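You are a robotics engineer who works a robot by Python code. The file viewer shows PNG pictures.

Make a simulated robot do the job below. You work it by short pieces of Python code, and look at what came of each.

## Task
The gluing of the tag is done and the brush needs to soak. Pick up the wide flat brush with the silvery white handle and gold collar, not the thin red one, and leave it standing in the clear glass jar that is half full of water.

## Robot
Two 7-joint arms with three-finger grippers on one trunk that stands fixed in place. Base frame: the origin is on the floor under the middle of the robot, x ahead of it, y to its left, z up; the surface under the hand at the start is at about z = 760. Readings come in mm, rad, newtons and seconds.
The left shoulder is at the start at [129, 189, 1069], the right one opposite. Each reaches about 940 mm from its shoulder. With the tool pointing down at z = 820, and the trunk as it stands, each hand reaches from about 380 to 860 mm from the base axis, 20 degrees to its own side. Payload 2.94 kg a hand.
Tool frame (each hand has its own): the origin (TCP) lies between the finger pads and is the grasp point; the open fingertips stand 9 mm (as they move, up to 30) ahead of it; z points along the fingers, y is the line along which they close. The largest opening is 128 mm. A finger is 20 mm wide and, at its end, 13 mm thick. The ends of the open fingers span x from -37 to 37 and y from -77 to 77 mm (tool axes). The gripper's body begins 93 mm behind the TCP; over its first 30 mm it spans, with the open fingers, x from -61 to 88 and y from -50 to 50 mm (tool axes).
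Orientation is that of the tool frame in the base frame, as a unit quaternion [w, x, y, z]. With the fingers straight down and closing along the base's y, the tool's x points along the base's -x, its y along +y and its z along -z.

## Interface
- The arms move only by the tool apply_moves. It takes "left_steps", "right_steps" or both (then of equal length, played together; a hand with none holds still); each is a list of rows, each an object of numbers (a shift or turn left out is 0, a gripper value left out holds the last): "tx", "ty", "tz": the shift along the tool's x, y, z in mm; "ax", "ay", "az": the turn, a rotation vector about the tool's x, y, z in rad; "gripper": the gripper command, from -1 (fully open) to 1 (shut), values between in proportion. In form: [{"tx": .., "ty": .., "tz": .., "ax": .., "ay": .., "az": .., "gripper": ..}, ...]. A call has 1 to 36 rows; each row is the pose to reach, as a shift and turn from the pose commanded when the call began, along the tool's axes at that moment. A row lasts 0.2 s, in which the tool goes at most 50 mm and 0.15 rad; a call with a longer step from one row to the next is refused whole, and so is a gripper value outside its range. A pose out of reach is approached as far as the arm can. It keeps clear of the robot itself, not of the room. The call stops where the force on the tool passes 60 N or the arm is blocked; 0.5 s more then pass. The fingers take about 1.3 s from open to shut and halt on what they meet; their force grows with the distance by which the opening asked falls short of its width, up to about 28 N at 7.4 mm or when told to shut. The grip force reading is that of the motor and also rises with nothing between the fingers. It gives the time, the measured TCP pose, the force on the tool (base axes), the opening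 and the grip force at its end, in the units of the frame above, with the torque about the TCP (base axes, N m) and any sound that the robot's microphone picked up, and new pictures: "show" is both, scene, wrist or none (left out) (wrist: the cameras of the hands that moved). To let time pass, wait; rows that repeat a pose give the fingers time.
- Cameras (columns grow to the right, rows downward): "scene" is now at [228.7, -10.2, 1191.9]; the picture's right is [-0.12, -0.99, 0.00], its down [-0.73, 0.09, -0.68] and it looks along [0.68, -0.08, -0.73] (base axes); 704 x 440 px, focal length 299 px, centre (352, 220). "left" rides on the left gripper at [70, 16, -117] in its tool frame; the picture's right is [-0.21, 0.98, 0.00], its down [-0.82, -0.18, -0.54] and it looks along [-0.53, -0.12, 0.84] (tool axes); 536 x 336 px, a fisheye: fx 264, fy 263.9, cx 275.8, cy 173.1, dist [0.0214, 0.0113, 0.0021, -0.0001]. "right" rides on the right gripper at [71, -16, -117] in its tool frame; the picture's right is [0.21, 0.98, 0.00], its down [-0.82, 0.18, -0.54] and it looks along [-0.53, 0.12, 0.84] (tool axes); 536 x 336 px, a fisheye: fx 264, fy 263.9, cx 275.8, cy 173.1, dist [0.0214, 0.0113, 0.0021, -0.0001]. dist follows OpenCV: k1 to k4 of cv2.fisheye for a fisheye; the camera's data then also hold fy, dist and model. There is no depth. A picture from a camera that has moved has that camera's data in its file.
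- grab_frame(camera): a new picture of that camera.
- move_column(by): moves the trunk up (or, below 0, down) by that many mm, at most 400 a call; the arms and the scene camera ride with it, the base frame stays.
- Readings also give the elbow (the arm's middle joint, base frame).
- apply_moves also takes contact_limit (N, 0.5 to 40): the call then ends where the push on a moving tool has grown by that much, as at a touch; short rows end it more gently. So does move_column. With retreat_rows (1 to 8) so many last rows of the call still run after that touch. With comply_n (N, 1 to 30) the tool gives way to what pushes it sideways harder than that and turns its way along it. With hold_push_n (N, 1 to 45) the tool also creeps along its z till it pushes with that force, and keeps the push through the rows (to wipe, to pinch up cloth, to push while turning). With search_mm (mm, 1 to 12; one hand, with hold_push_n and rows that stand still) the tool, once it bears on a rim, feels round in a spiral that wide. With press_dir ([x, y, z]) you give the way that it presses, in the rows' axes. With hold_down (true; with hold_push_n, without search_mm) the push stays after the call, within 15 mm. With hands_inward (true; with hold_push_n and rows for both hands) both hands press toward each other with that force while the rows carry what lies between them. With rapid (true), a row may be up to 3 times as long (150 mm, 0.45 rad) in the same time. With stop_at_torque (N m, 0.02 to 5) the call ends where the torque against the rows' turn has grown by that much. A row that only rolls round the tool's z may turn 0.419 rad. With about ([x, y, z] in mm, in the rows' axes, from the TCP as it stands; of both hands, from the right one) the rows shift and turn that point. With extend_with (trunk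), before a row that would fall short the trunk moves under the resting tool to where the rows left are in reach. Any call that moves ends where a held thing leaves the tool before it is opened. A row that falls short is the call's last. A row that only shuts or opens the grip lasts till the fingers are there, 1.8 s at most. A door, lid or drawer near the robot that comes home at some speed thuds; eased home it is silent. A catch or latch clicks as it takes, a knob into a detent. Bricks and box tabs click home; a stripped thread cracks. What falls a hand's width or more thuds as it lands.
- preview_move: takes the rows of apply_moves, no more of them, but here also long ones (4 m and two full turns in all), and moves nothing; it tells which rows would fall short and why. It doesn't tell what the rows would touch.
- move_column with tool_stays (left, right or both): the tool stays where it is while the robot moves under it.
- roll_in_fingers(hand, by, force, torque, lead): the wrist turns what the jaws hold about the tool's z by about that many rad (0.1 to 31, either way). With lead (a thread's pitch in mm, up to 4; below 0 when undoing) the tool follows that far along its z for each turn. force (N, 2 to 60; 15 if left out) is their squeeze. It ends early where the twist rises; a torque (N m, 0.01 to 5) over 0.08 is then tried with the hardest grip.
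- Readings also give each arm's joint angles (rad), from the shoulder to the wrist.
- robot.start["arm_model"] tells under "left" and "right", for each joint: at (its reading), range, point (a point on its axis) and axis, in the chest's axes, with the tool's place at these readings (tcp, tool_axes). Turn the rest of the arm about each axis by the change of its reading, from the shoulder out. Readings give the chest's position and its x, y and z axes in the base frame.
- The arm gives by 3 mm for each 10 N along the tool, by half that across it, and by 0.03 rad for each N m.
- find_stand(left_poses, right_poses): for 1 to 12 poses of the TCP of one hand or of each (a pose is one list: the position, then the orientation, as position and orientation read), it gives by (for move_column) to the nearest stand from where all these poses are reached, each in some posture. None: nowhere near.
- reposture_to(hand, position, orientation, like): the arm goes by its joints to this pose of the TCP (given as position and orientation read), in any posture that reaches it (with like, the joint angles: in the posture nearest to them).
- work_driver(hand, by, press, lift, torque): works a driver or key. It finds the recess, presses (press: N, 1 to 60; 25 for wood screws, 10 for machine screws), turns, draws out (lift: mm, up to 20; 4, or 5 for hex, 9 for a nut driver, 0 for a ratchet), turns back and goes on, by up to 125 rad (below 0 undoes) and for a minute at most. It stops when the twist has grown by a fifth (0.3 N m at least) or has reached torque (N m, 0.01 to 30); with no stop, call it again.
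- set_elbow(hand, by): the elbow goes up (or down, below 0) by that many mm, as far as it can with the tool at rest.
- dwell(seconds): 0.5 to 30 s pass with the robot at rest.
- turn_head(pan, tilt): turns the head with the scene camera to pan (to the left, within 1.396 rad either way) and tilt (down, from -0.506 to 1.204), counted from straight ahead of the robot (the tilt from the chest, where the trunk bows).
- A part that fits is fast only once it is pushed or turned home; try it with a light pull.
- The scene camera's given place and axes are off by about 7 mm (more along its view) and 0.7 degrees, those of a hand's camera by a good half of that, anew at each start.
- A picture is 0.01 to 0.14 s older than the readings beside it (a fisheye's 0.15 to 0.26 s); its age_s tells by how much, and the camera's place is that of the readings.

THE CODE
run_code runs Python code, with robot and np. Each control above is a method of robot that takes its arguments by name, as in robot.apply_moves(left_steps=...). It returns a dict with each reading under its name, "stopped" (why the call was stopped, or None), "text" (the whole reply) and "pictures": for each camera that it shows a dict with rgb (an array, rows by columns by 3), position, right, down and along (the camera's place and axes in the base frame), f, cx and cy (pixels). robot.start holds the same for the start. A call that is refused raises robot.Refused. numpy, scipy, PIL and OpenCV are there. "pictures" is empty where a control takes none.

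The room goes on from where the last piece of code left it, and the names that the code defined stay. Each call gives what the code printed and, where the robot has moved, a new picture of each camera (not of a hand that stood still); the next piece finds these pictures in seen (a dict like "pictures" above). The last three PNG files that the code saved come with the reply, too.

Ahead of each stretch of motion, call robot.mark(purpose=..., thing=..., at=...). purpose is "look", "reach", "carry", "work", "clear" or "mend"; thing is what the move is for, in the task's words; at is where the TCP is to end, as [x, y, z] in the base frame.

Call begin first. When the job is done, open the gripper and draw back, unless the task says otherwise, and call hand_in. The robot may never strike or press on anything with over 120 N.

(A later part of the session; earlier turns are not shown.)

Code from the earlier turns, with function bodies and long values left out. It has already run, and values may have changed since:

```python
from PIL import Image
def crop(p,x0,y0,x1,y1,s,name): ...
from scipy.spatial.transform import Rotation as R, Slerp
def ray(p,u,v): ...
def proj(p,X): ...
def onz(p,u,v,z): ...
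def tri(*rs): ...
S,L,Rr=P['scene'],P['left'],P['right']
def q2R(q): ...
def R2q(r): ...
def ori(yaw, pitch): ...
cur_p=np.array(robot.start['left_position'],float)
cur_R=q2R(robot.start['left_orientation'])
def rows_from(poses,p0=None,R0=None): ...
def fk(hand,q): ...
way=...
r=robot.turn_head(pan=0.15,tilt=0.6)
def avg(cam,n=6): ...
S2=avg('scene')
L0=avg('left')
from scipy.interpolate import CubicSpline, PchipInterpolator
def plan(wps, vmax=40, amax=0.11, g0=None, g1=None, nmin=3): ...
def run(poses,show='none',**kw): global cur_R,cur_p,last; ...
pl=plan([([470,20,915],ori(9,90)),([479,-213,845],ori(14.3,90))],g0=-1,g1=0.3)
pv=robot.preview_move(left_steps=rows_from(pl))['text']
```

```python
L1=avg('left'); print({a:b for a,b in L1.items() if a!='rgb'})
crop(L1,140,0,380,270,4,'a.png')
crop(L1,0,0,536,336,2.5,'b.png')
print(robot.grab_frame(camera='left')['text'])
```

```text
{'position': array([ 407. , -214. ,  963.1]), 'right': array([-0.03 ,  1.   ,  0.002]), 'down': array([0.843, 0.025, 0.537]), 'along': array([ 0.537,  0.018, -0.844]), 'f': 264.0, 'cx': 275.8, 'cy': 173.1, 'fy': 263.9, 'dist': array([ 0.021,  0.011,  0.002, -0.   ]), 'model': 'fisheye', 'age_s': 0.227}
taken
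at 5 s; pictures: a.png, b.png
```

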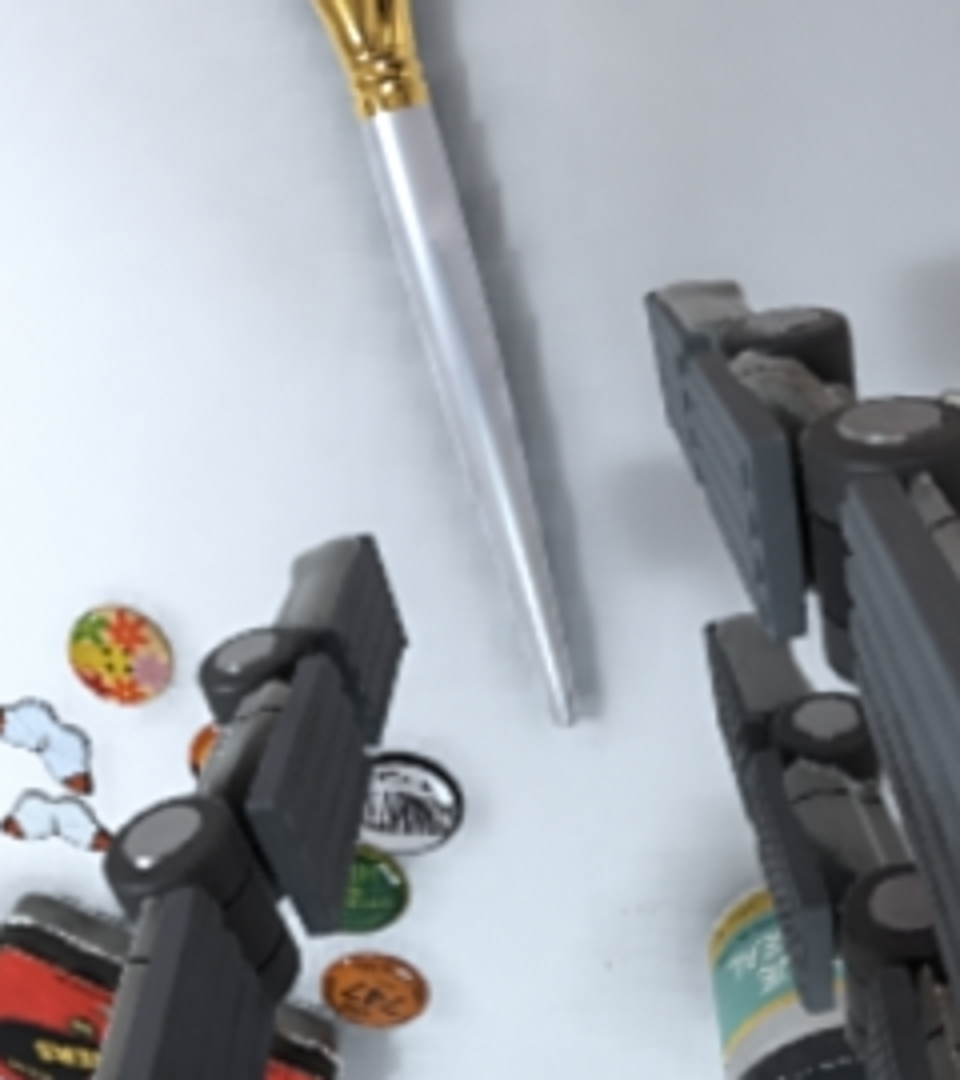

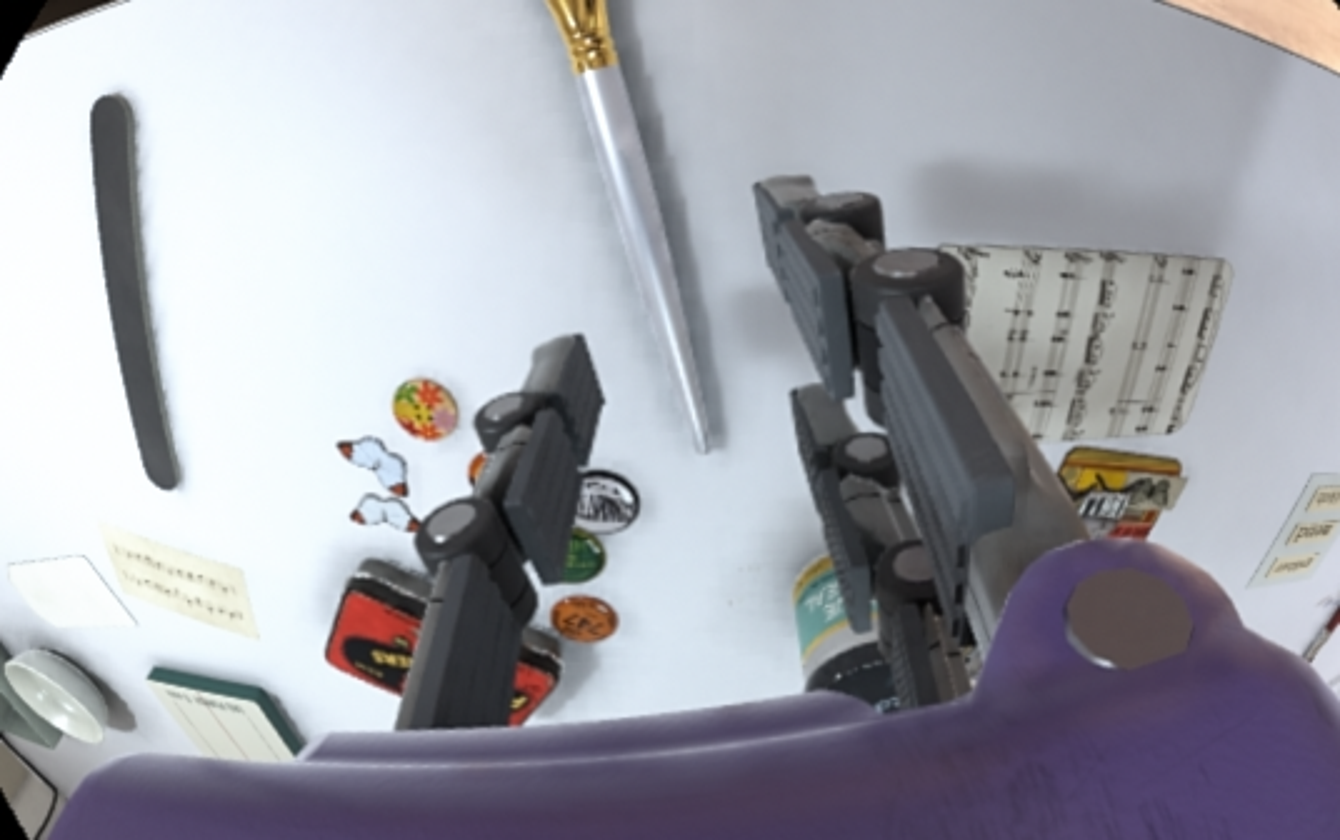

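```python
from scipy.optimize import least_squares
obs={
 'end':[('S',400+217/6,220+165/6),('L',548/8,70+768/8),('R',250+512/8,162/8),('L1',140+564/4,724/4),('S2',1023/2,715/2)],
 'collar':[('S',400+503/6,220+545/6),('L',275/8,70+422/8),('L1',140+393/4,112/4)],
 'tip':[('S',400+720/6,220+840/6),('L',135/8,70+215/8)],
 'bw':[('S',400+302/6,220+97/6),('L',529/8,70+857/8),('R',250+304/8,242/8),('L1',140+407/4,803/4),('S2',1061/2,692/2)],
 'flower':[('S',400+545/6,220+180/6),('L',352/8,70+792/8),('L1',140+121/4,654/4),('S2',1165/2,752/2)],
 'green':[('S',400+314/6,220+25/6),('L',547/8,70+940/8),('R',250+210/8,352/8),('L1',140+357/4,886/4),('S2',1066/2,665/2)],
 'orange':[('S',887/2,420/2),('L1',140+375/4,990/4),('S2',1048/2,628/2),('R',273.5,65.5)],
 'file1':[('S',1104/2,451/2),('L',203/8,70+972/8),('L1',168/2.5,490/2.5),('S2',1331/2,725/2)],
 'file2':[('S',1187/2,617/2),('L1',112/2.5,94/2.5)],
 'redtip':[('S',373/2,386/2),('L',200+441/5,180+101/5),('S2',540/2,494/2)],
 'redend':[('S',351/2,512/2),('L',260,131),('S2',496/2,609/2)],
 'tagA':[('S',144/2,732/2),('L',290.5,24.5),('S2',278/2,787/2)],
 'tagB':[('S',230/2,732/2),('L',253,28),('S2',343/2,807/2)],
 'water':[('S',100+262/5,70+369/5),('L',300+472/12,210+455/12),('S2',220+395/12,155+543/12)],
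 'rim':[('S',100+208/5,70+269/5),('L',300+525/12,210+662/12),('S2',220+357/12,155+335/12)],
 'crank':[('S',160/2,253/2),('L',300+722/12,210+455/12),('S2',411/2,362/2)],
}
views={'S':(S,0),'S2':(S2,0),'L':(L,1),'L1':(L1,1),'R':(Rr,2)}
def corr(p,c):
    A=np.stack([p['right'],p['down'],p['along']],1); B=A@R.from_rotvec(c[3:]).as_matrix()
    o=dict(p); o['position']=p['position']+A@c[:3]; o['right'],o['down'],o['along']=B.T; return o
T1p=np.array(last['left_position']); T1R=q2R(last['left_orientation'])
fing=[((37,23),(140+647/4,297/4)),((10,-23),(140+370/4,535/4)),((-10,-23),(140+408/4,638/4)),((-17,23),(140+706/4,626/4))]
def ba(usef=True):
    names=list(obs)
    X0=np.array([tri(*[ray(views[v][0],a,b) for v,a,b in obs[n]])[0] for n in names])
    def res(x):
        C=x[:18].reshape(3,6); zt=x[18]; X=x[19:].reshape(-1,3); out=[]
        V={k:corr(p,C[i]) for k,(p,i) in views.items()}
        for n,Xi in zip(names,X):
            for v,a,b in obs[n]: out+=list((proj(V[v],Xi)-[a,b])/0.6)
        if usef:
            for (fx,fy),uv in fing: out+=list((proj(V['L1'],T1p+T1R.apply([fx,fy,zt]))-uv)/1.5)
        out.append((zt-28)/4)
        out+=list(C[0]/[5,5,7,.008,.008,.008])+list(C[1]/[3,3,4,.005,.005,.005])+list(C[2]/[3,3,4,.005,.005,.005])
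        return np.array(out)
    s=least_squares(res,np.r_[np.zeros(18),28,X0.ravel()],loss='soft_l1',x_scale='jac')
    C=s.x[:18].reshape(3,6); print(C,'zt',s.x[18],'rms',np.sqrt(np.mean(s.fun**2)))
    X=dict(zip(names,s.x[19:].reshape(-1,3)))
    for n in names: print(n,X[n])
    return C,X
C,X=ba(False); C,X=ba(True)
L1c=corr(L1,C[1])
for (fx,fy),uv in fing: print(proj(L1c,T1p+T1R.apply([fx,fy,28])),uv)
print('widths',np.linalg.norm(onz(L1c,140+357/4,120/4,770)-onz(L1c,140+430/4,105/4,770)),np.linalg.norm(onz(L1c,140+412/4,330/4,770)-onz(L1c,140+484/4,310/4,770)),np.linalg.norm(onz(L1c,140+490/4,560/4,770)-onz(L1c,140+538/4,548/4,770)))
```

```text
[[-9.58  -3.336 -7.984 -0.001  0.014 -0.013]
 [ 1.497  1.237  0.474 -0.001  0.007  0.003]
 [-1.437  2.104  6.168 -0.004 -0.002 -0.001]] zt 28.0 rms 0.5997305162586914
end [ 540.545 -201.273  768.065]
collar [ 412.59  -236.812  768.475]
tip [ 337.621 -257.545  766.831]
bw [ 568.134 -238.981  763.734]
flower [ 528.272 -304.097  762.623]
green [ 597.17  -253.526  763.269]
orange [ 637.368 -250.832  763.349]
file1 [ 570.151 -446.839  768.198]
file2 [ 398.688 -415.412  763.756]
redtip [742.08  285.136 764.943]
redend [576.116 264.916 761.911]
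tagA [403.231 356.437 755.58 ]
tagB [395.702 296.904 759.731]
water [879.095 379.763 803.625]
rim [881.433 380.773 853.535]
crank [741.825 400.041 926.55 ]
[[-8.116 -5.678 -8.147 -0.001  0.013 -0.014]
 [-0.37   3.626  0.157  0.     0.008  0.002]
 [-2.607  2.733  6.935 -0.006 -0.003 -0.001]] zt 27.932643479066584 rms 0.6190805813949386
end [ 542.366 -202.842  769.368]
collar [ 414.361 -238.59   769.688]
tip [ 339.3   -259.513  767.987]
bw [ 569.913 -240.487  765.149]
flower [ 530.169 -305.736  763.954]
green [ 598.894 -254.97   764.733]
orange [ 638.994 -252.215  764.907]
file1 [ 572.444 -448.856  769.195]
file2 [ 400.653 -417.839  764.542]
redtip [742.725 283.677 766.98 ]
redend [576.942 263.335 764.009]
tagA [404.132 354.553 757.825]
tagB [396.669 295.121 761.972]
water [879.452 378.292 805.592]
rim [881.742 379.263 855.501]
crank [742.178 398.273 928.54 ]
[300.525  74.239] (301.75, 74.25)
[233.952 133.236] (232.5, 133.75)
[242.68  160.839] (242.0, 159.5)
[314.768 156.734] (316.5, 156.5)
widths 13.147222154995577 13.929598203303184 10.124833654359875
at 5 s; pictures: none, as the robot has not moved
```

```python
robot.mark(purpose='reach',thing='wide flat brush',at=[484,-220,792])
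G=ori(15.8,90)
pl=plan([([482.8,-218.3,817],ori(15.4,90)),([484,-220,792],G)],vmax=25)
r=run(pl)
if r['stopped'] is None and abs(r['left_wrist_force'][2])<6:
    r=run([(cur_p,cur_R,1.0)])
```

```text
clock: 6.9
left_position: [483.9, -218.7, 791.2]
left_orientation: [-0.002, -0.135, 0.991, 0.001]
left_wrist_force: [-0.7, -0.1, -0.3]
left_torque: [0.0, 0.01, -0.01]
left_grip_width: 46.0
left_grip_force: 0.1
left_joint angles: [2.056, 0.326, -1.264, 1.552, -1.723, 1.627, -1.215]
left_elbow: [482.7, 117.2, 1015.3]
left joints allow a turn about the tool's z of: [0.524, -4.363]
trunk travel left (down, up): [-268.0, 279.0]
chest position: [79.5, -0.8, 1068.2]
chest axes: [[0.8082, 0.0, -0.5889], [0.0, 1.0, -0.0001], [0.5889, 0.0, 0.8082]]
head pan, tilt: [0.15, 0.602]
clock: 7.8
left_position: [483.4, -218.9, 790.2]
left_orientation: [-0.001, -0.137, 0.991, 0.002]
left_wrist_force: [0.5, -0.4, 0.9]
left_mean force: [-0.01, 0.17, 0.01]
left_torque: [0.04, -0.01, 0.02]
left_grip_width: 12.3
left_grip_force: 28.1
left_joint angles: [2.056, 0.326, -1.265, 1.552, -1.723, 1.627, -1.208]
left_elbow: [482.7, 117.2, 1015.3]
left joints allow a turn about the tool's z of: [0.524, -4.363]
trunk travel left (down, up): [-268.0, 279.0]
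chest position: [79.6, -0.9, 1068.2]
chest axes: [[0.8082, 0.0, -0.589], [0.0, 1.0, 0.0], [0.589, 0.0, 0.8082]]
head pan, tilt: [0.15, 0.602]
at 8 s; pictures: scene, left
```

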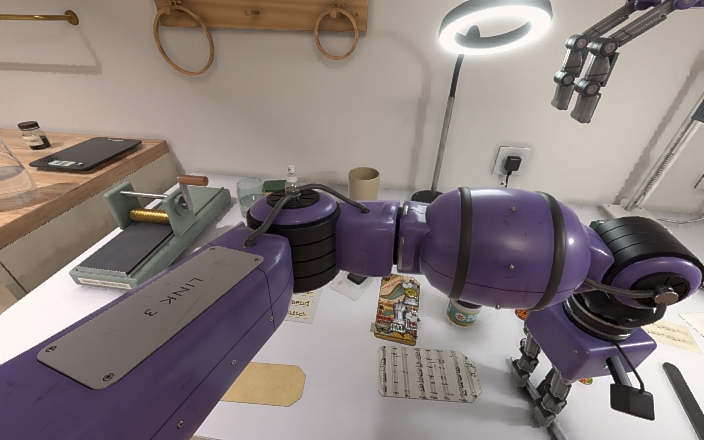

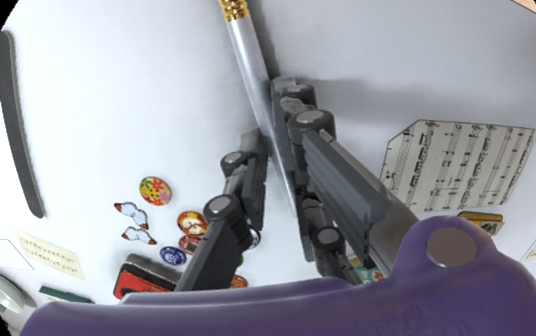

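```python
from PIL import ImageDraw
L2=avg('left')
def circ(c,r,z,n=120):
    a=np.linspace(0,2*np.pi,n); return np.stack([c[0]+r*np.cos(a),c[1]+r*np.sin(a),np.full(n,z)],1)
def overlay(p,box,s,curves,name):
    x0,y0,x1,y1=box
    im=Image.fromarray(p['rgb']).crop(box).resize((int((x1-x0)*s),int((y1-y0)*s)),Image.BICUBIC); d=ImageDraw.Draw(im)
    for cv,col in curves:
        uv=(proj(p,cv)-[x0,y0])*s
        for u,v in uv: d.ellipse([u-1.2,v-1.2,u+1.2,v+1.2],fill=col)
    im.save(name)
S2c=corr(S2,C[0]); L0c=corr(L0,C[1])
sp=lambda pts:[(220+a/12,155+b/12) for a,b in pts]; lp=lambda pts:[(300+a/12,210+b/12) for a,b in pts]
jobs=[('rim',S2c,sp([(195,362),(240,300),(370,263),(470,275),(517,315),(450,375),(290,405),(225,395)])),
('water',S2c,sp([(238,550),(300,490),(420,466),(520,480),(555,520),(500,580),(360,620),(270,600)])),
('bot',S2c,sp([(275,745),(380,772),(480,757),(560,715),(587,665)])),
('rim',L0c,lp([(697,620),(650,700),(590,745),(620,555),(540,550)])),
('water',L0c,lp([(303,480),(350,390),(490,335),(600,360),(640,430),(590,510),(440,570)])),
('bot',L0c,lp([(268,305),(340,220),(470,180),(560,205),(600,250)]))]
def jfit(jobs,z0=760.5):
    def res(x):
        out=[]
        for k,p,pts in jobs:
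            r_,z_={'rim':(x[2],x[3]),'water':(x[4],x[5]),'bot':(x[6],z0)}[k]
            uv=proj(p,circ(x[:2],r_,z_,1500))
            out+=[np.min(np.linalg.norm(uv-q,axis=1)) for q in pts]
        return np.array(out)
    s=least_squares(res,[881,379,37,855,36,805,39],diff_step=1e-4); print(s.x,np.sqrt(np.mean(s.fun**2))); return s.x
J=jfit(jobs)
jc=lambda J:[(circ(J[:2],J[2],J[3]),'red'),(circ(J[:2],J[4],J[5]),'blue'),(circ(J[:2],J[6],760.5),'yellow')]
overlay(S2c,(220,155,320,230),10,jc(J),'a.png'); overlay(L0c,(300,210,390,290),10,jc(J),'b.png')
crop(L2,140,0,380,270,4,'c.png')
print('spray',onz(S2c,220+905/12,155+700/12,761),onz(L0c,200+470/5,180+340/5,761),'top',[onz(S2c,220+852/12,155+132/12,z) for z in (890,900,910)])
```

```text
[884.047 379.536  33.164 854.67   34.106 803.049  34.689] 0.3744766411209542
spray [901.209 271.066 761.   ] [904.095 269.11  761.   ] top [array([929.785, 280.102, 890.   ]), array([908.75 , 272.295, 900.   ]), array([887.714, 264.488, 910.   ])]
at 8 s; pictures: a.png, b.png, c.png
```

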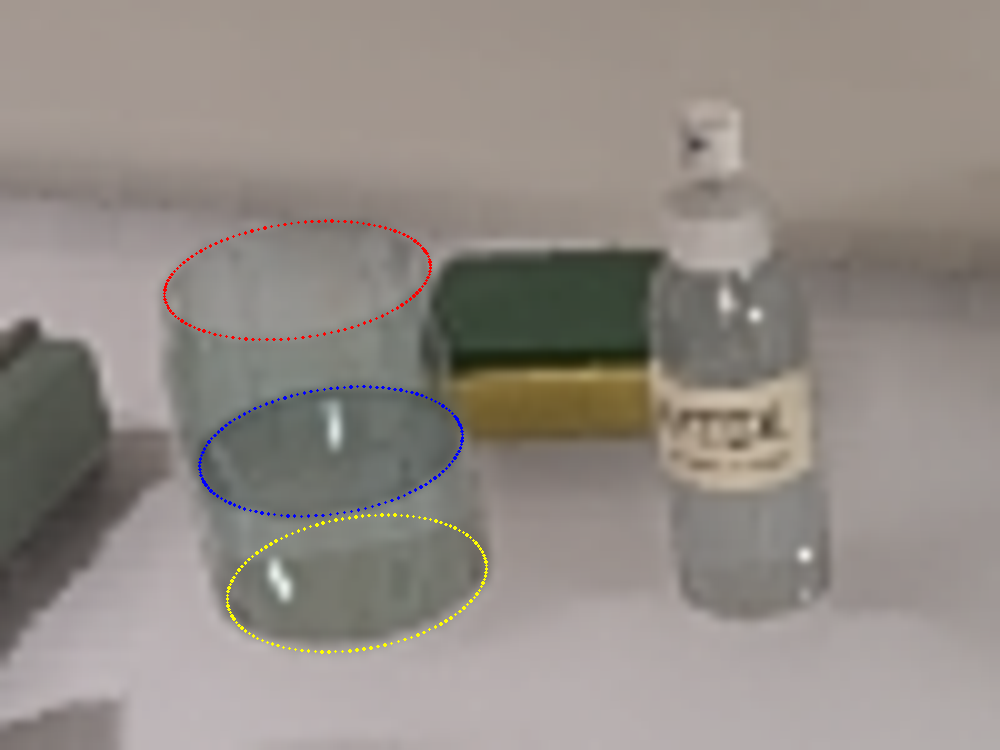

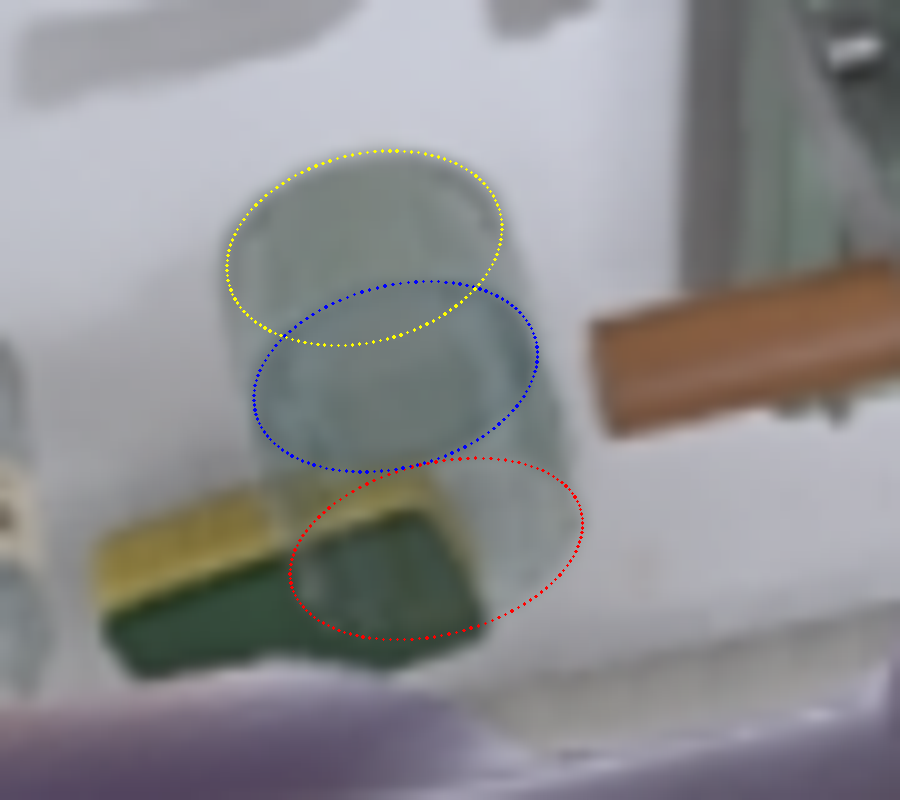

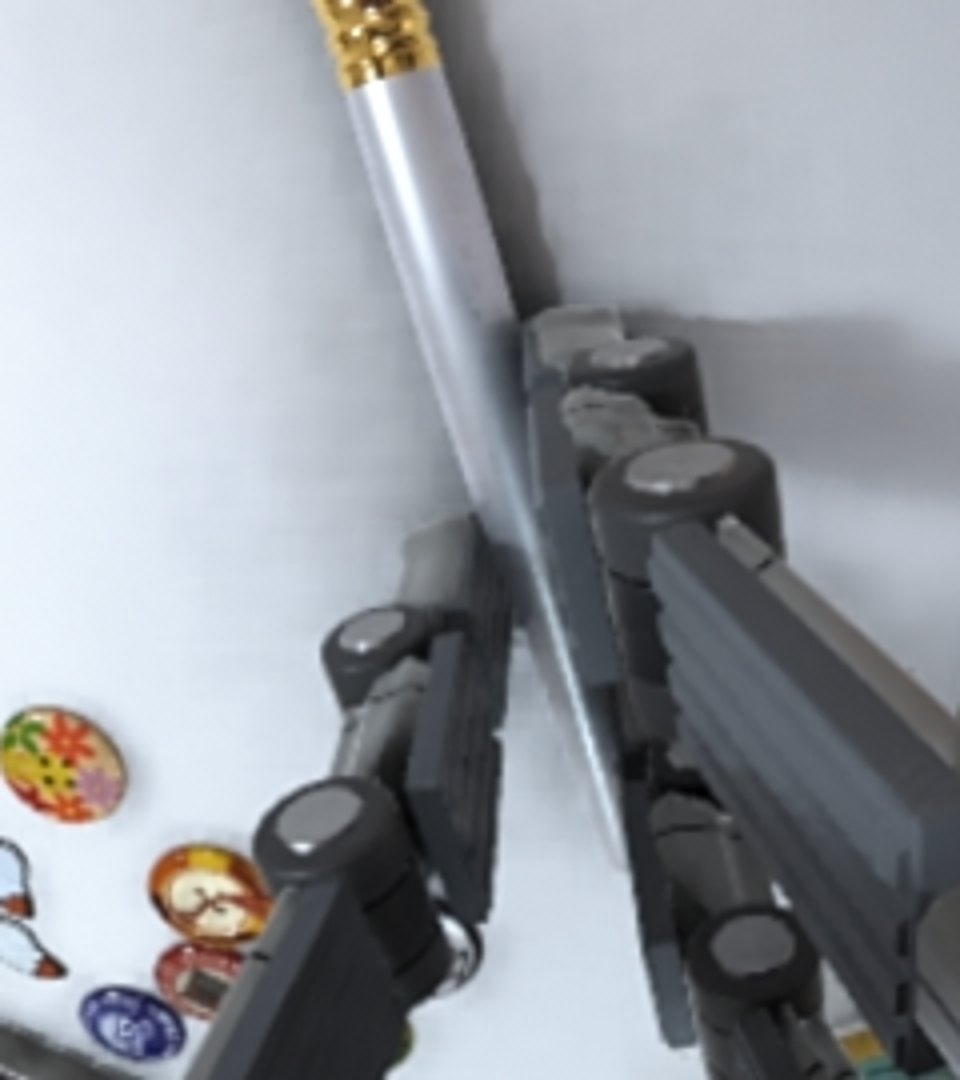

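```python
T2p=np.array(last['left_position']); T2R=q2R(last['left_orientation']); L2c=corr(L2,C[1])
for uv in [(140+395/4,80/4),(140+472/4,335/4),(140+625/4,870/4)]:
    print(T2R.inv().apply(onz(L2c,*uv,767.5)-T2p))
wps=[([485,-213,830],ori(16,90)),([497,-110,882],ori(19,84)),([570,55,945],ori(26,62)),([735,255,1005],ori(33,36))]
pl=plan(wps,vmax=36,amax=0.09)
for p in pl: print(p[0],p[0]+p[1].apply([150,-8,23]),p[0]+p[1].apply([0,0,-238]))
rest=[([840,345,1030],ori(35.5,26)),([910,408,1030],ori(36,22)),([897,398,913],ori(36,22)),([820,335,975],ori(36,22))]
pv=robot.preview_move(left_steps=rows_from(pl+rest))['text']; print(pv)
if pv.startswith('every'):
    robot.mark(purpose='carry',thing='wide flat brush',at=[897,398,913])
    r=run(pl)
```

```text
[72.97  -2.116 22.796]
[36.991 -0.458 22.751]
[-62.016   3.387  22.626]
[ 484.179 -219.263  800.613] [ 342.029 -267.865  777.719] [ 484.341 -219.219 1038.613]
[ 484.672 -216.17   820.58 ] [ 342.587 -264.997  797.759] [ 484.946 -216.095 1058.58 ]
[ 485.894 -202.062  845.578] [ 344.319 -251.781  821.548] [ 484.32  -202.506 1083.572]
[ 488.387 -173.102  863.437] [ 348.113 -224.594  835.78 ] [ 481.291 -175.236 1101.322]
[ 492.653 -136.502  875.116] [ 354.491 -190.232  841.691] [ 476.835 -141.646 1112.535]
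[499.288 -98.92  885.087] [ 364.115 -154.943  844.066] [ 472.073 -108.527 1121.331]
[508.586 -64.444 896.082] [ 377.355 -122.478  846.046] [ 467.94   -79.956 1130.072]
[520.329 -32.829 907.905] [394.033 -92.417 847.976] [ 465.027  -55.45  1138.283]
[534.253  -3.414 920.078] [413.82  -63.978 849.929] [ 463.883  -34.037 1145.365]
[550.091  24.462 932.121] [436.267 -36.438 851.945] [ 465.015  -14.698 1150.92 ]
[567.577  51.459 943.558] [460.806  -9.141 854.001] [ 468.847    3.617 1154.763]
[586.457  78.169 953.978] [486.817  18.436 856.014] [ 475.622   21.853 1156.926]
[606.529 104.764 963.381] [513.945  46.375 857.968] [ 485.109   40.298 1157.662]
[627.617 131.261 971.919] [541.976  74.618 859.891] [ 496.932   58.98  1157.232]
[649.542 157.678 979.744] [570.729 103.119 861.824] [ 510.728   77.913 1155.847]
[672.126 184.03  987.007] [600.048 131.847 863.822] [ 526.156   97.1   1153.68 ]
[695.19  210.337 993.86 ] [629.795 160.778 865.952] [ 542.892  116.536 1150.865]
[716.213 233.987 999.803] [656.836 186.983 868.054] [ 558.828  134.236 1147.87 ]
[ 729.516  248.872 1003.488] [673.955 203.561 869.5  ] [ 569.19   145.48  1145.789]
[ 735.  255. 1005.] [681.019 210.405 870.128] [ 573.517  150.132 1144.893]
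every row is in reach
clock: 12.2
left_position: [734.7, 255.7, 1004.6]
left_orientation: [0.434, -0.253, 0.855, 0.128]
left_wrist_force: [-0.4, 1.0, -0.6]
left_torque: [-0.01, 0.03, 0.0]
left_grip_width: 12.3
left_grip_force: 27.5
left_joint angles: [2.058, 1.309, -1.182, 1.92, -2.361, 1.698, -1.567]
left_elbow: [395.1, 435.0, 1114.7]
left joints allow a turn about the tool's z of: [0.0, -5.061]
trunk travel left (down, up): [-268.0, 279.0]
chest position: [79.6, -0.8, 1068.0]
chest axes: [[0.8081, 0.0, -0.5891], [0.0, 1.0, -0.0001], [0.5891, 0.0001, 0.8081]]
head pan, tilt: [0.15, 0.602]
at 12 s; pictures: scene, left
```

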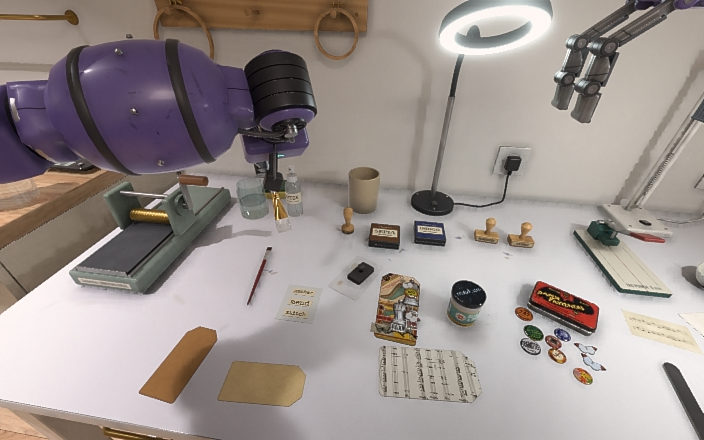

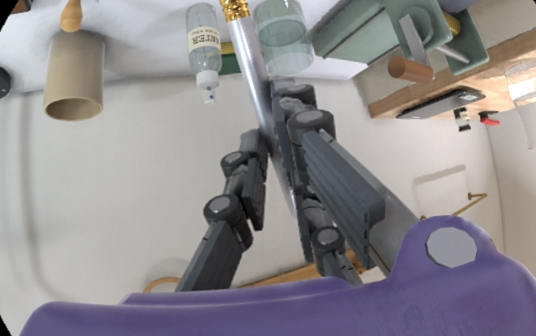

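```python
L3=avg('left'); S3=avg('scene'); R3=avg('right')
L3c=corr(L3,C[1]); S3c=corr(S3,C[0]); R3c=corr(R3,C[2])
T3p=np.array(last['left_position']); T3R=q2R(last['left_orientation'])
TIP=np.array([151,-5.5,23.])
def brush(p,r):
    ax=np.linspace([-61,3.4,22.7],TIP,30); w=np.linspace(TIP+[0,-13,0],TIP+[0,13,0],10)
    return [(p+r.apply(np.r_[ax,w]),'lime')]
overlay(L3c,(180,0,340,110),7,jc(J),'a.png')
overlay(S3c,(220,150,320,245),10,jc(J)+brush(T3p,T3R),'b.png')
overlay(R3c,(380,150,536,300),6,jc(J)+brush(T3p,T3R),'c.png')
print('crank',tri(ray(L3c,396,66),ray(S2c,411/2,362/2),ray(L0c,300+722/12,210+455/12)))
print('spray top',tri(ray(L3c,210,102),ray(S2c,220+852/12,155+132/12)))
```

```text
crank (array([740.934, 398.38 , 929.506]), [np.float64(0.3306003909353491), np.float64(0.7080924807175437), np.float64(0.5263490175047983)])
spray top (array([910.625, 273.156, 899.432]), [np.float64(0.35382855700464916), np.float64(0.35382855700498705)])
at 12 s; pictures: a.png, b.png, c.png
```

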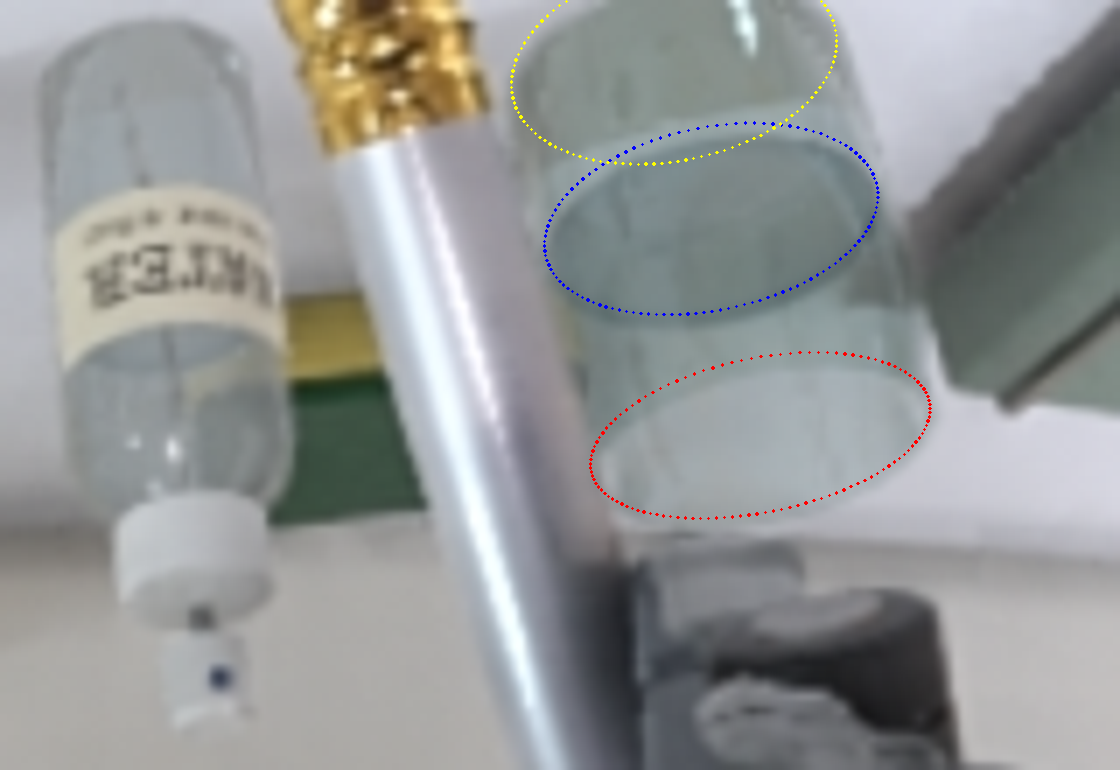

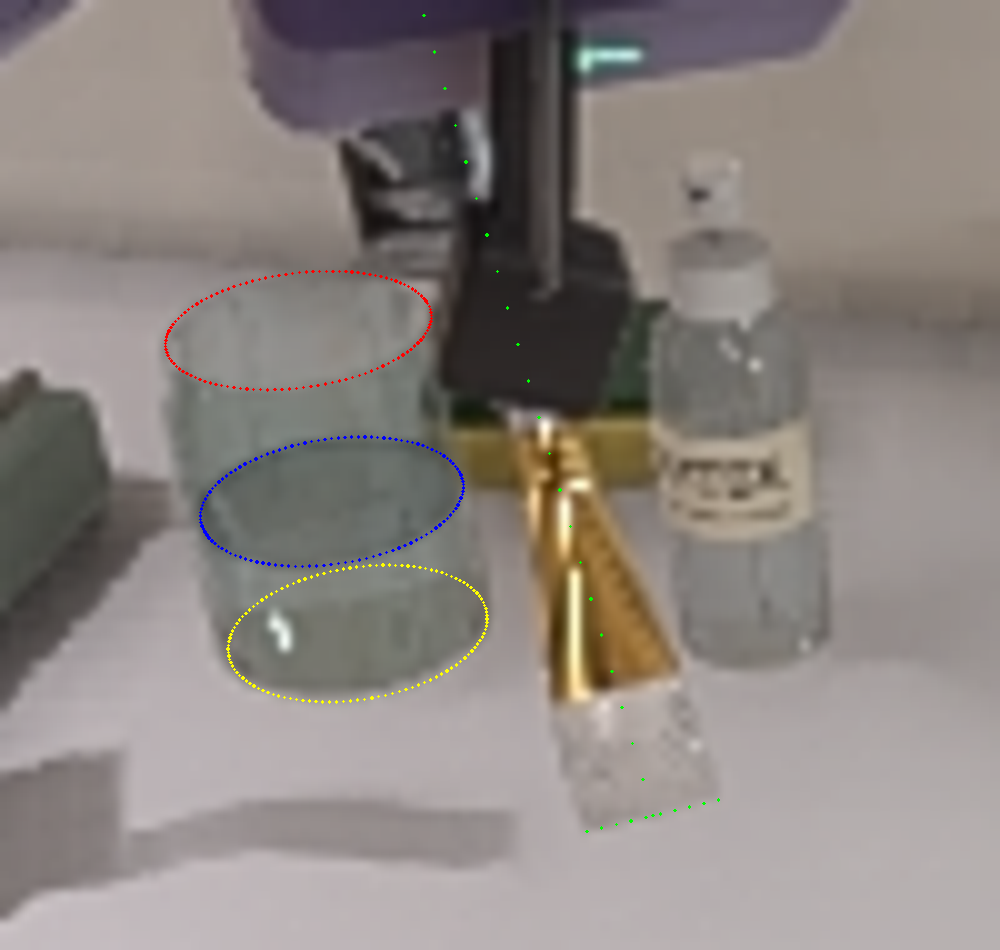

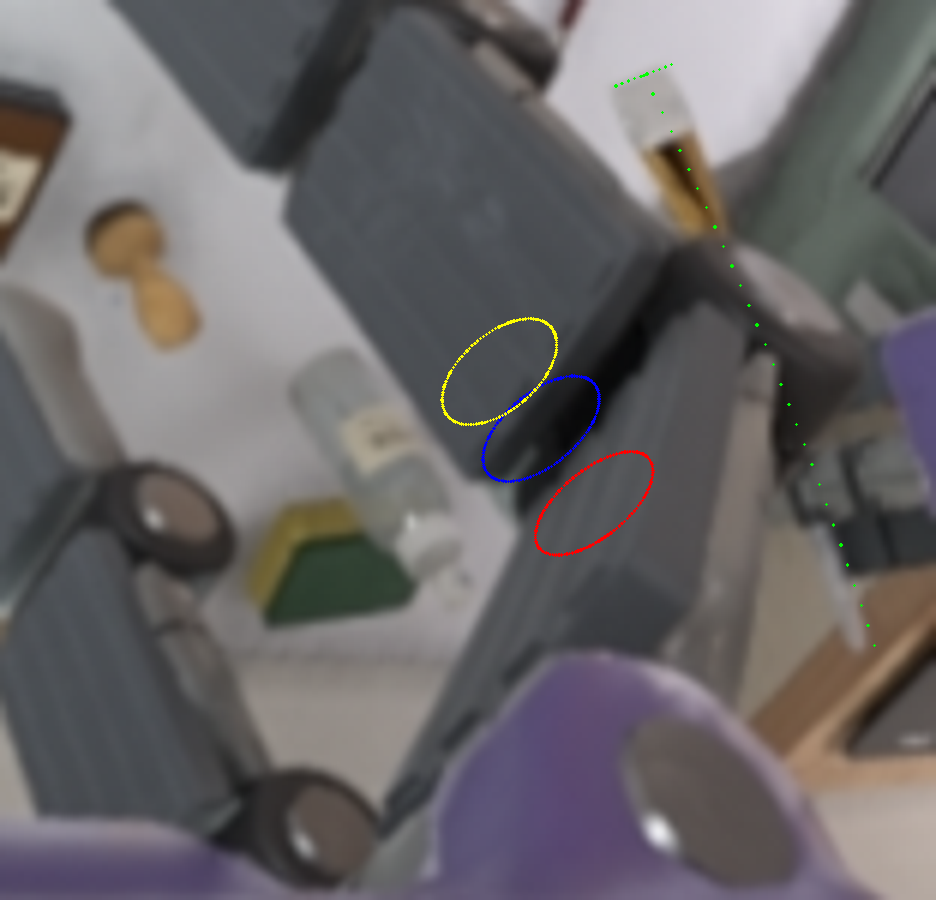

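```python
l3=lambda pts:[(180+a/7,b/7) for a,b in pts]
J=jfit(jobs+[('rim',L3c,l3([(592,465),(660,395),(800,360),(890,372),(930,415),(860,490),(720,522),(630,508)])),('water',L3c,l3([(548,245),(620,165),(760,130),(850,155),(875,205),(800,290),(670,322)]))])
YAW,PIT=36,24
h=np.array([np.cos(np.radians(YAW)),np.sin(np.radians(YAW)),0])
def tippose(a,z,pit=PIT,yaw=YAW):
    r_=ori(yaw,pit); t=np.array([J[0],J[1],z])+a*h; return (t-r_.apply(TIP),r_)
pl=plan([tippose(-130,888,29,35),tippose(-42,893,25),tippose(-3,873),tippose(-2,838),tippose(-15,783)],vmax=24,amax=0.06)
n=np.cross([0,0,1],h)
for p in pl:
    t=p[0]+p[1].apply(TIP)-[J[0],J[1],0]
    print(p[0],'tip',np.array([t@h,t@n,t[2]]),'crank in tool',p[1].inv().apply(np.array([741,398,929.5])-p[0]),'spray',p[1].inv().apply(np.array([908,272,900])-p[0]))
pv=robot.preview_move(left_steps=rows_from(pl+[tippose(-21,760)]))['text']; print(pv)
if pv.startswith('every'):
    robot.mark(purpose='carry',thing='wide flat brush',at=[float(v) for v in tippose(-21,765)[0]])
    r=run(pl)
```

```text
[884.072 379.615  32.941 855.437  33.792 803.983  34.708] 0.41278243437526396
[ 738.622  258.889 1006.101] tip [-258.234  -14.136  870.042] crank in tool [ 16.752 115.251 107.99 ] spray [ -0.794 -81.487 182.968]
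[ 747.428  268.321 1008.78 ] tip [-243.764  -12.015  871.82 ] crank in tool [ 27.309 111.906  99.371] spray [ 11.158 -85.097 173.966]
[ 761.479  283.19  1013.07 ] tip [-220.767   -8.758  874.726] crank in tool [ 43.655 106.915  85.135] spray [ 29.708 -90.501 159.076]
[ 777.274  299.409 1017.934] tip [-195.207   -5.464  878.123] crank in tool [ 61.226 102.     68.585] spray [ 49.704 -95.869 141.731]
[ 793.365  315.131 1022.956] tip [-169.657   -2.713  881.754] crank in tool [78.188 97.954 51.333] spray [  69.06  -100.36   123.605]
[ 809.864  330.174 1028.196] tip [-144.138   -0.711  885.676] crank in tool [94.559 94.991 33.45 ] spray [  87.788 -103.766  104.761]
[ 826.882  344.365 1033.683] tip [-118.664    0.343  889.923] crank in tool [110.337  93.314  14.99 ] spray [ 105.875 -105.881   85.251]
[ 844.567  357.895 1038.591] tip [-93.104   0.536 893.698] crank in tool [124.884  92.836  -4.549] spray [ 122.597 -106.767   64.65 ]
[ 863.112  371.368 1041.1  ] tip [-67.164   0.279 895.244] crank in tool [136.835  93.085 -26.203] spray [ 136.422 -106.839   42.102]
[ 882.708  385.415 1039.338] tip [-40.547  -0.009 892.731] crank in tool [144.828  93.484 -50.888] spray [ 145.827 -106.617   16.889]
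[ 901.781  399.246 1031.36 ] tip [-15.223  -0.044 884.249] crank in tool [146.604  93.549 -77.354] spray [ 148.442 -106.571   -9.649]
[ 912.786  407.282 1015.003] tip [ -0.811   0.009 867.675] crank in tool [136.792  93.453 -97.272] spray [ 138.954 -106.639  -29.493]
[912.761 407.26  991.464] tip [ -0.897   0.004 844.15 ] crank in tool [ 115.305   93.461 -106.756] spray [ 117.445 -106.633  -38.984]
[908.998 404.518 967.612] tip [ -5.683  -0.007 820.334] crank in tool [  91.715   93.483 -112.106] spray [  93.804 -106.617  -44.35 ]
[905.076 401.669 947.567] tip [-10.515  -0.006 800.284] crank in tool [  71.421   93.48  -115.851] spray [  73.516 -106.619  -48.093]
[902.475 399.782 935.314] tip [-13.684  -0.002 788.02 ] crank in tool [  58.888   93.473 -117.925] spray [  61.    -106.624  -50.161]
[901.393 398.998 930.3  ] tip [-15.  -0. 783.] crank in tool [  53.748   93.47  -118.753] spray [  55.868 -106.627  -50.987]
every row is in reach
clock: 15.9
left_position: [901.3, 399.8, 929.8]
left_orientation: [0.518, -0.259, 0.798, 0.168]
left_wrist_force: [0.2, -0.4, 0.1]
left_torque: [0.05, -0.01, 0.01]
left_grip_width: 12.3
left_grip_force: 28.4
left_joint angles: [1.899, 1.173, -1.262, 1.255, -2.709, 1.145, -1.662]
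left_elbow: [421.7, 407.5, 1058.9]
left joints allow a turn about the tool's z of: [1.047, -4.712]
trunk travel left (down, up): [-268.0, 279.0]
chest position: [79.6, -0.9, 1068.0]
chest axes: [[0.8081, 0.0, -0.5891], [0.0, 1.0, 0.0], [0.5891, 0.0, 0.8081]]
head pan, tilt: [0.15, 0.602]
at 16 s; pictures: scene, left
```

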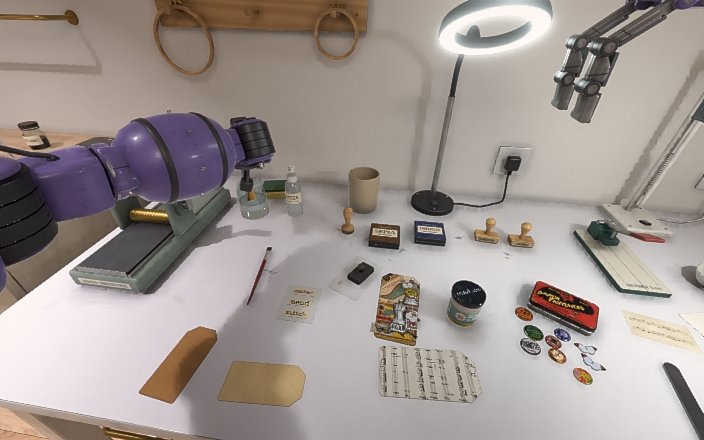

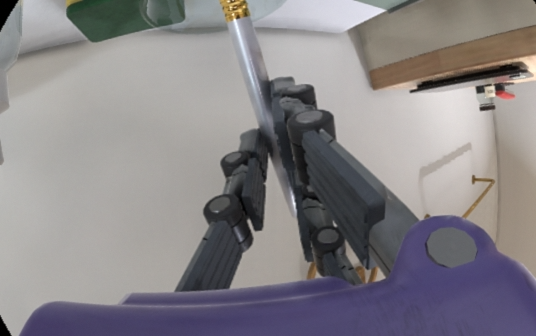

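```python
L4=avg('left'); S4=avg('scene')
L4c=corr(L4,C[1]); S4c=corr(S4,C[0])
T4p=np.array(last['left_position']); T4R=q2R(last['left_orientation'])
overlay(L4c,(120,0,360,130),5,jc(J)+brush(T4p,T4R),'a.png')
overlay(S4c,(220,150,320,245),10,jc(J)+brush(T4p,T4R),'b.png')
```

```text
at 16 s; pictures: a.png, b.png
```

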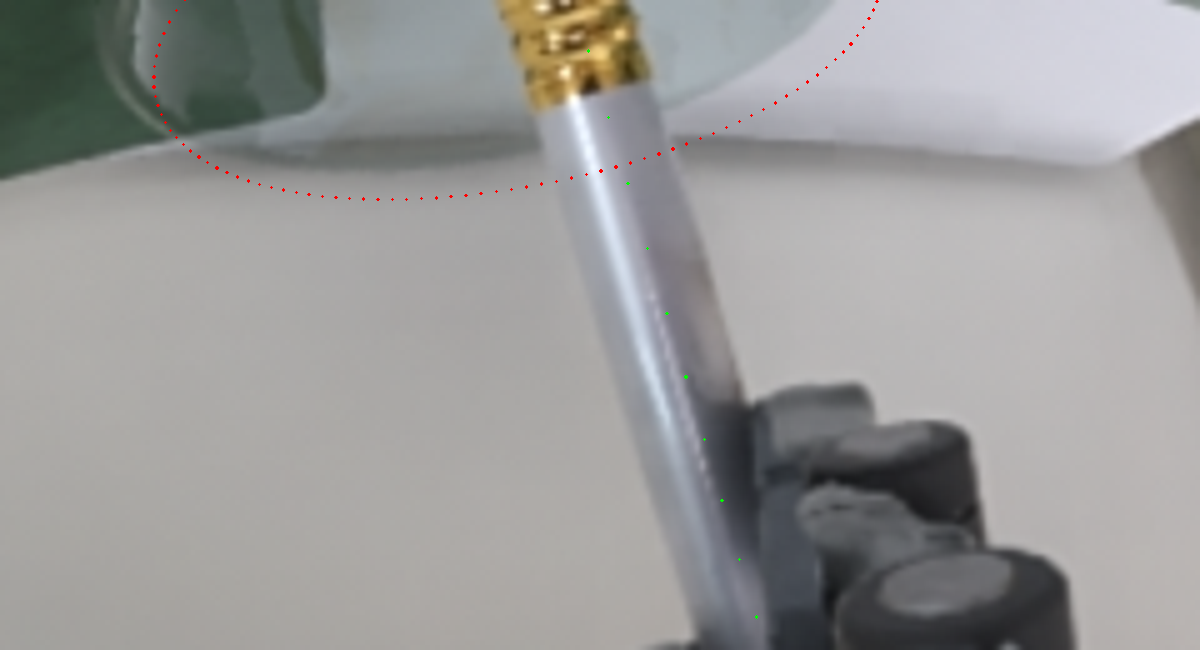

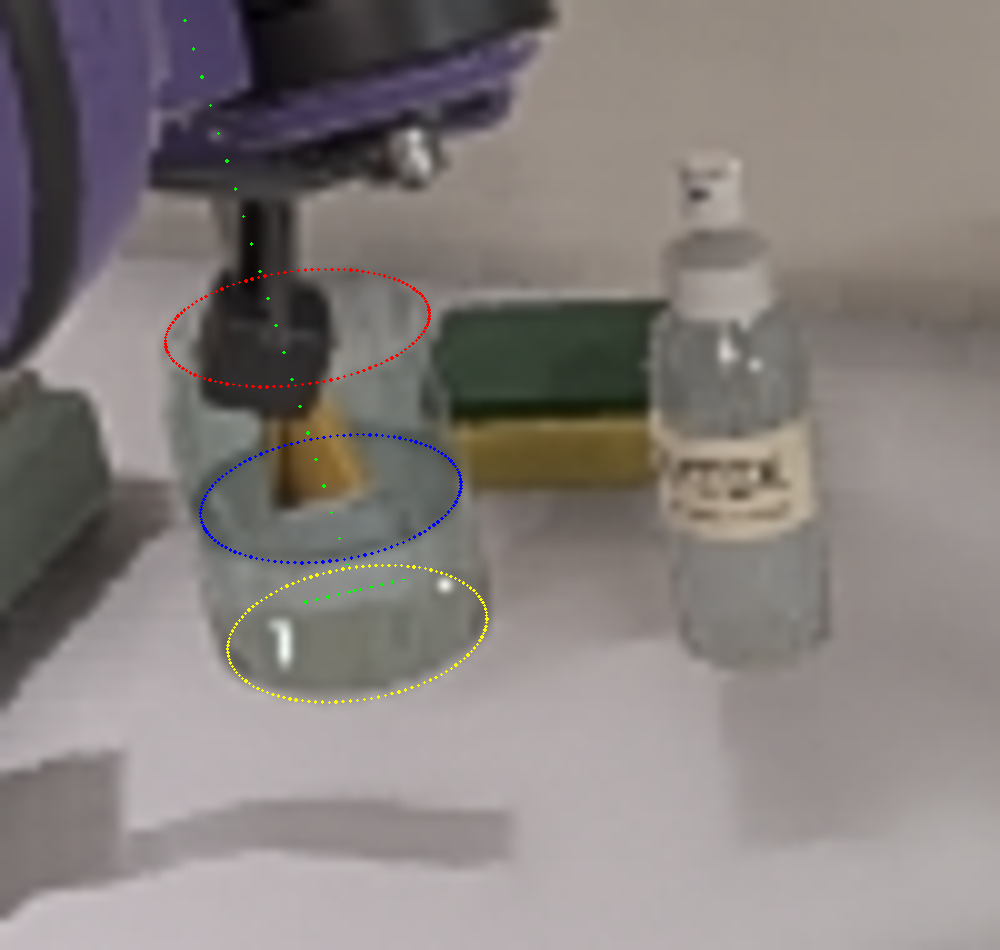

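```python
pts=[(120+a/5,b/5) for a,b in [(98,20),(112,80),(160,130),(300,163),(420,165),(530,146),(670,110),(760,60),(835,3)]]
def res(x):
    uv=proj(L4c,circ(x[:2],x[2],x[3],4000))
    return np.r_[[np.min(np.linalg.norm(uv-q,axis=1))/0.7 for q in pts],(x[0]-J[0])/4,(x[1]-J[1])/4,(x[2]-33.3)/0.7,(x[3]-J[3])/3]
s=least_squares(res,[885,375,33,852],diff_step=1e-4); print(s.x,s.fun)
d=np.r_[s.x[:2]-J[:2],0]; print('along',d@h,'lat',d@n)
J4=s.x
```

```text
[880.439 375.433  33.611 852.679] [ 0.135  0.049  0.939  0.702  0.04   0.759  0.772  0.652  0.481 -0.908 -1.045  0.444 -0.919]
along -5.397014236719473 lat -1.2474884425790949
at 16 s; pictures: none, as the robot has not moved
```

```python
J0=J.copy(); J[:2]=[881,376]; J[3]=853
seq=[(-12.5,780),(-15.5,776),(-18,772.5),(-19.7,770),(-20.7,768),(-21,766.5),(-21,765.2),(-21,764),(-21,763)]
pl=[tippose(a,z) for a,z in seq]
robot.mark(purpose='carry',thing='wide flat brush',at=[float(v) for v in pl[-1][0]])
r=run(pl,contact_limit=2.5)
T5p=np.array(last['left_position']); T5R=q2R(last['left_orientation']); print(r['stopped'],T5p+T5R.apply(TIP))
L5=avg('left'); S5=avg('scene'); L5c=corr(L5,C[1]); S5c=corr(S5,C[0])
overlay(L5c,(120,0,360,130),5,jc(J)+brush(T5p,T5R),'a.png')
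overlay(S5c,(220,150,320,245),10,jc(J0)+brush(T5p,T5R),'b.png')
```

```text
clock: 18.4
left_position: [893.5, 392.7, 912.8]
left_orientation: [0.517, -0.259, 0.799, 0.168]
left_wrist_force: [-0.5, -0.7, -0.5]
left_torque: [0.06, 0.04, -0.04]
left_grip_width: 12.3
left_grip_force: 27.6
left_joint angles: [1.871, 1.173, -1.267, 1.293, -2.733, 1.164, -1.618]
left_elbow: [416.6, 411.1, 1051.2]
left joints allow a turn about the tool's z of: [1.222, -4.712]
trunk travel left (down, up): [-268.0, 279.0]
chest position: [79.5, -0.9, 1068.0]
chest axes: [[0.8081, 0.0, -0.589], [0.0, 1.0, 0.0], [0.589, 0.0, 0.8081]]
head pan, tilt: [0.15, 0.602]
stopped in row 9 (left hand): the force on the tool changed by as much as was asked; the commanded pose now lies on the row's line, as far along as the tool got
stopped in row 9 (left hand): the force on the tool changed by as much as was asked; the commanded pose now lies on the row's line, as far along as the tool got [863.591 364.34  765.622]
at 18 s; pictures: scene, left, a.png, b.png
```

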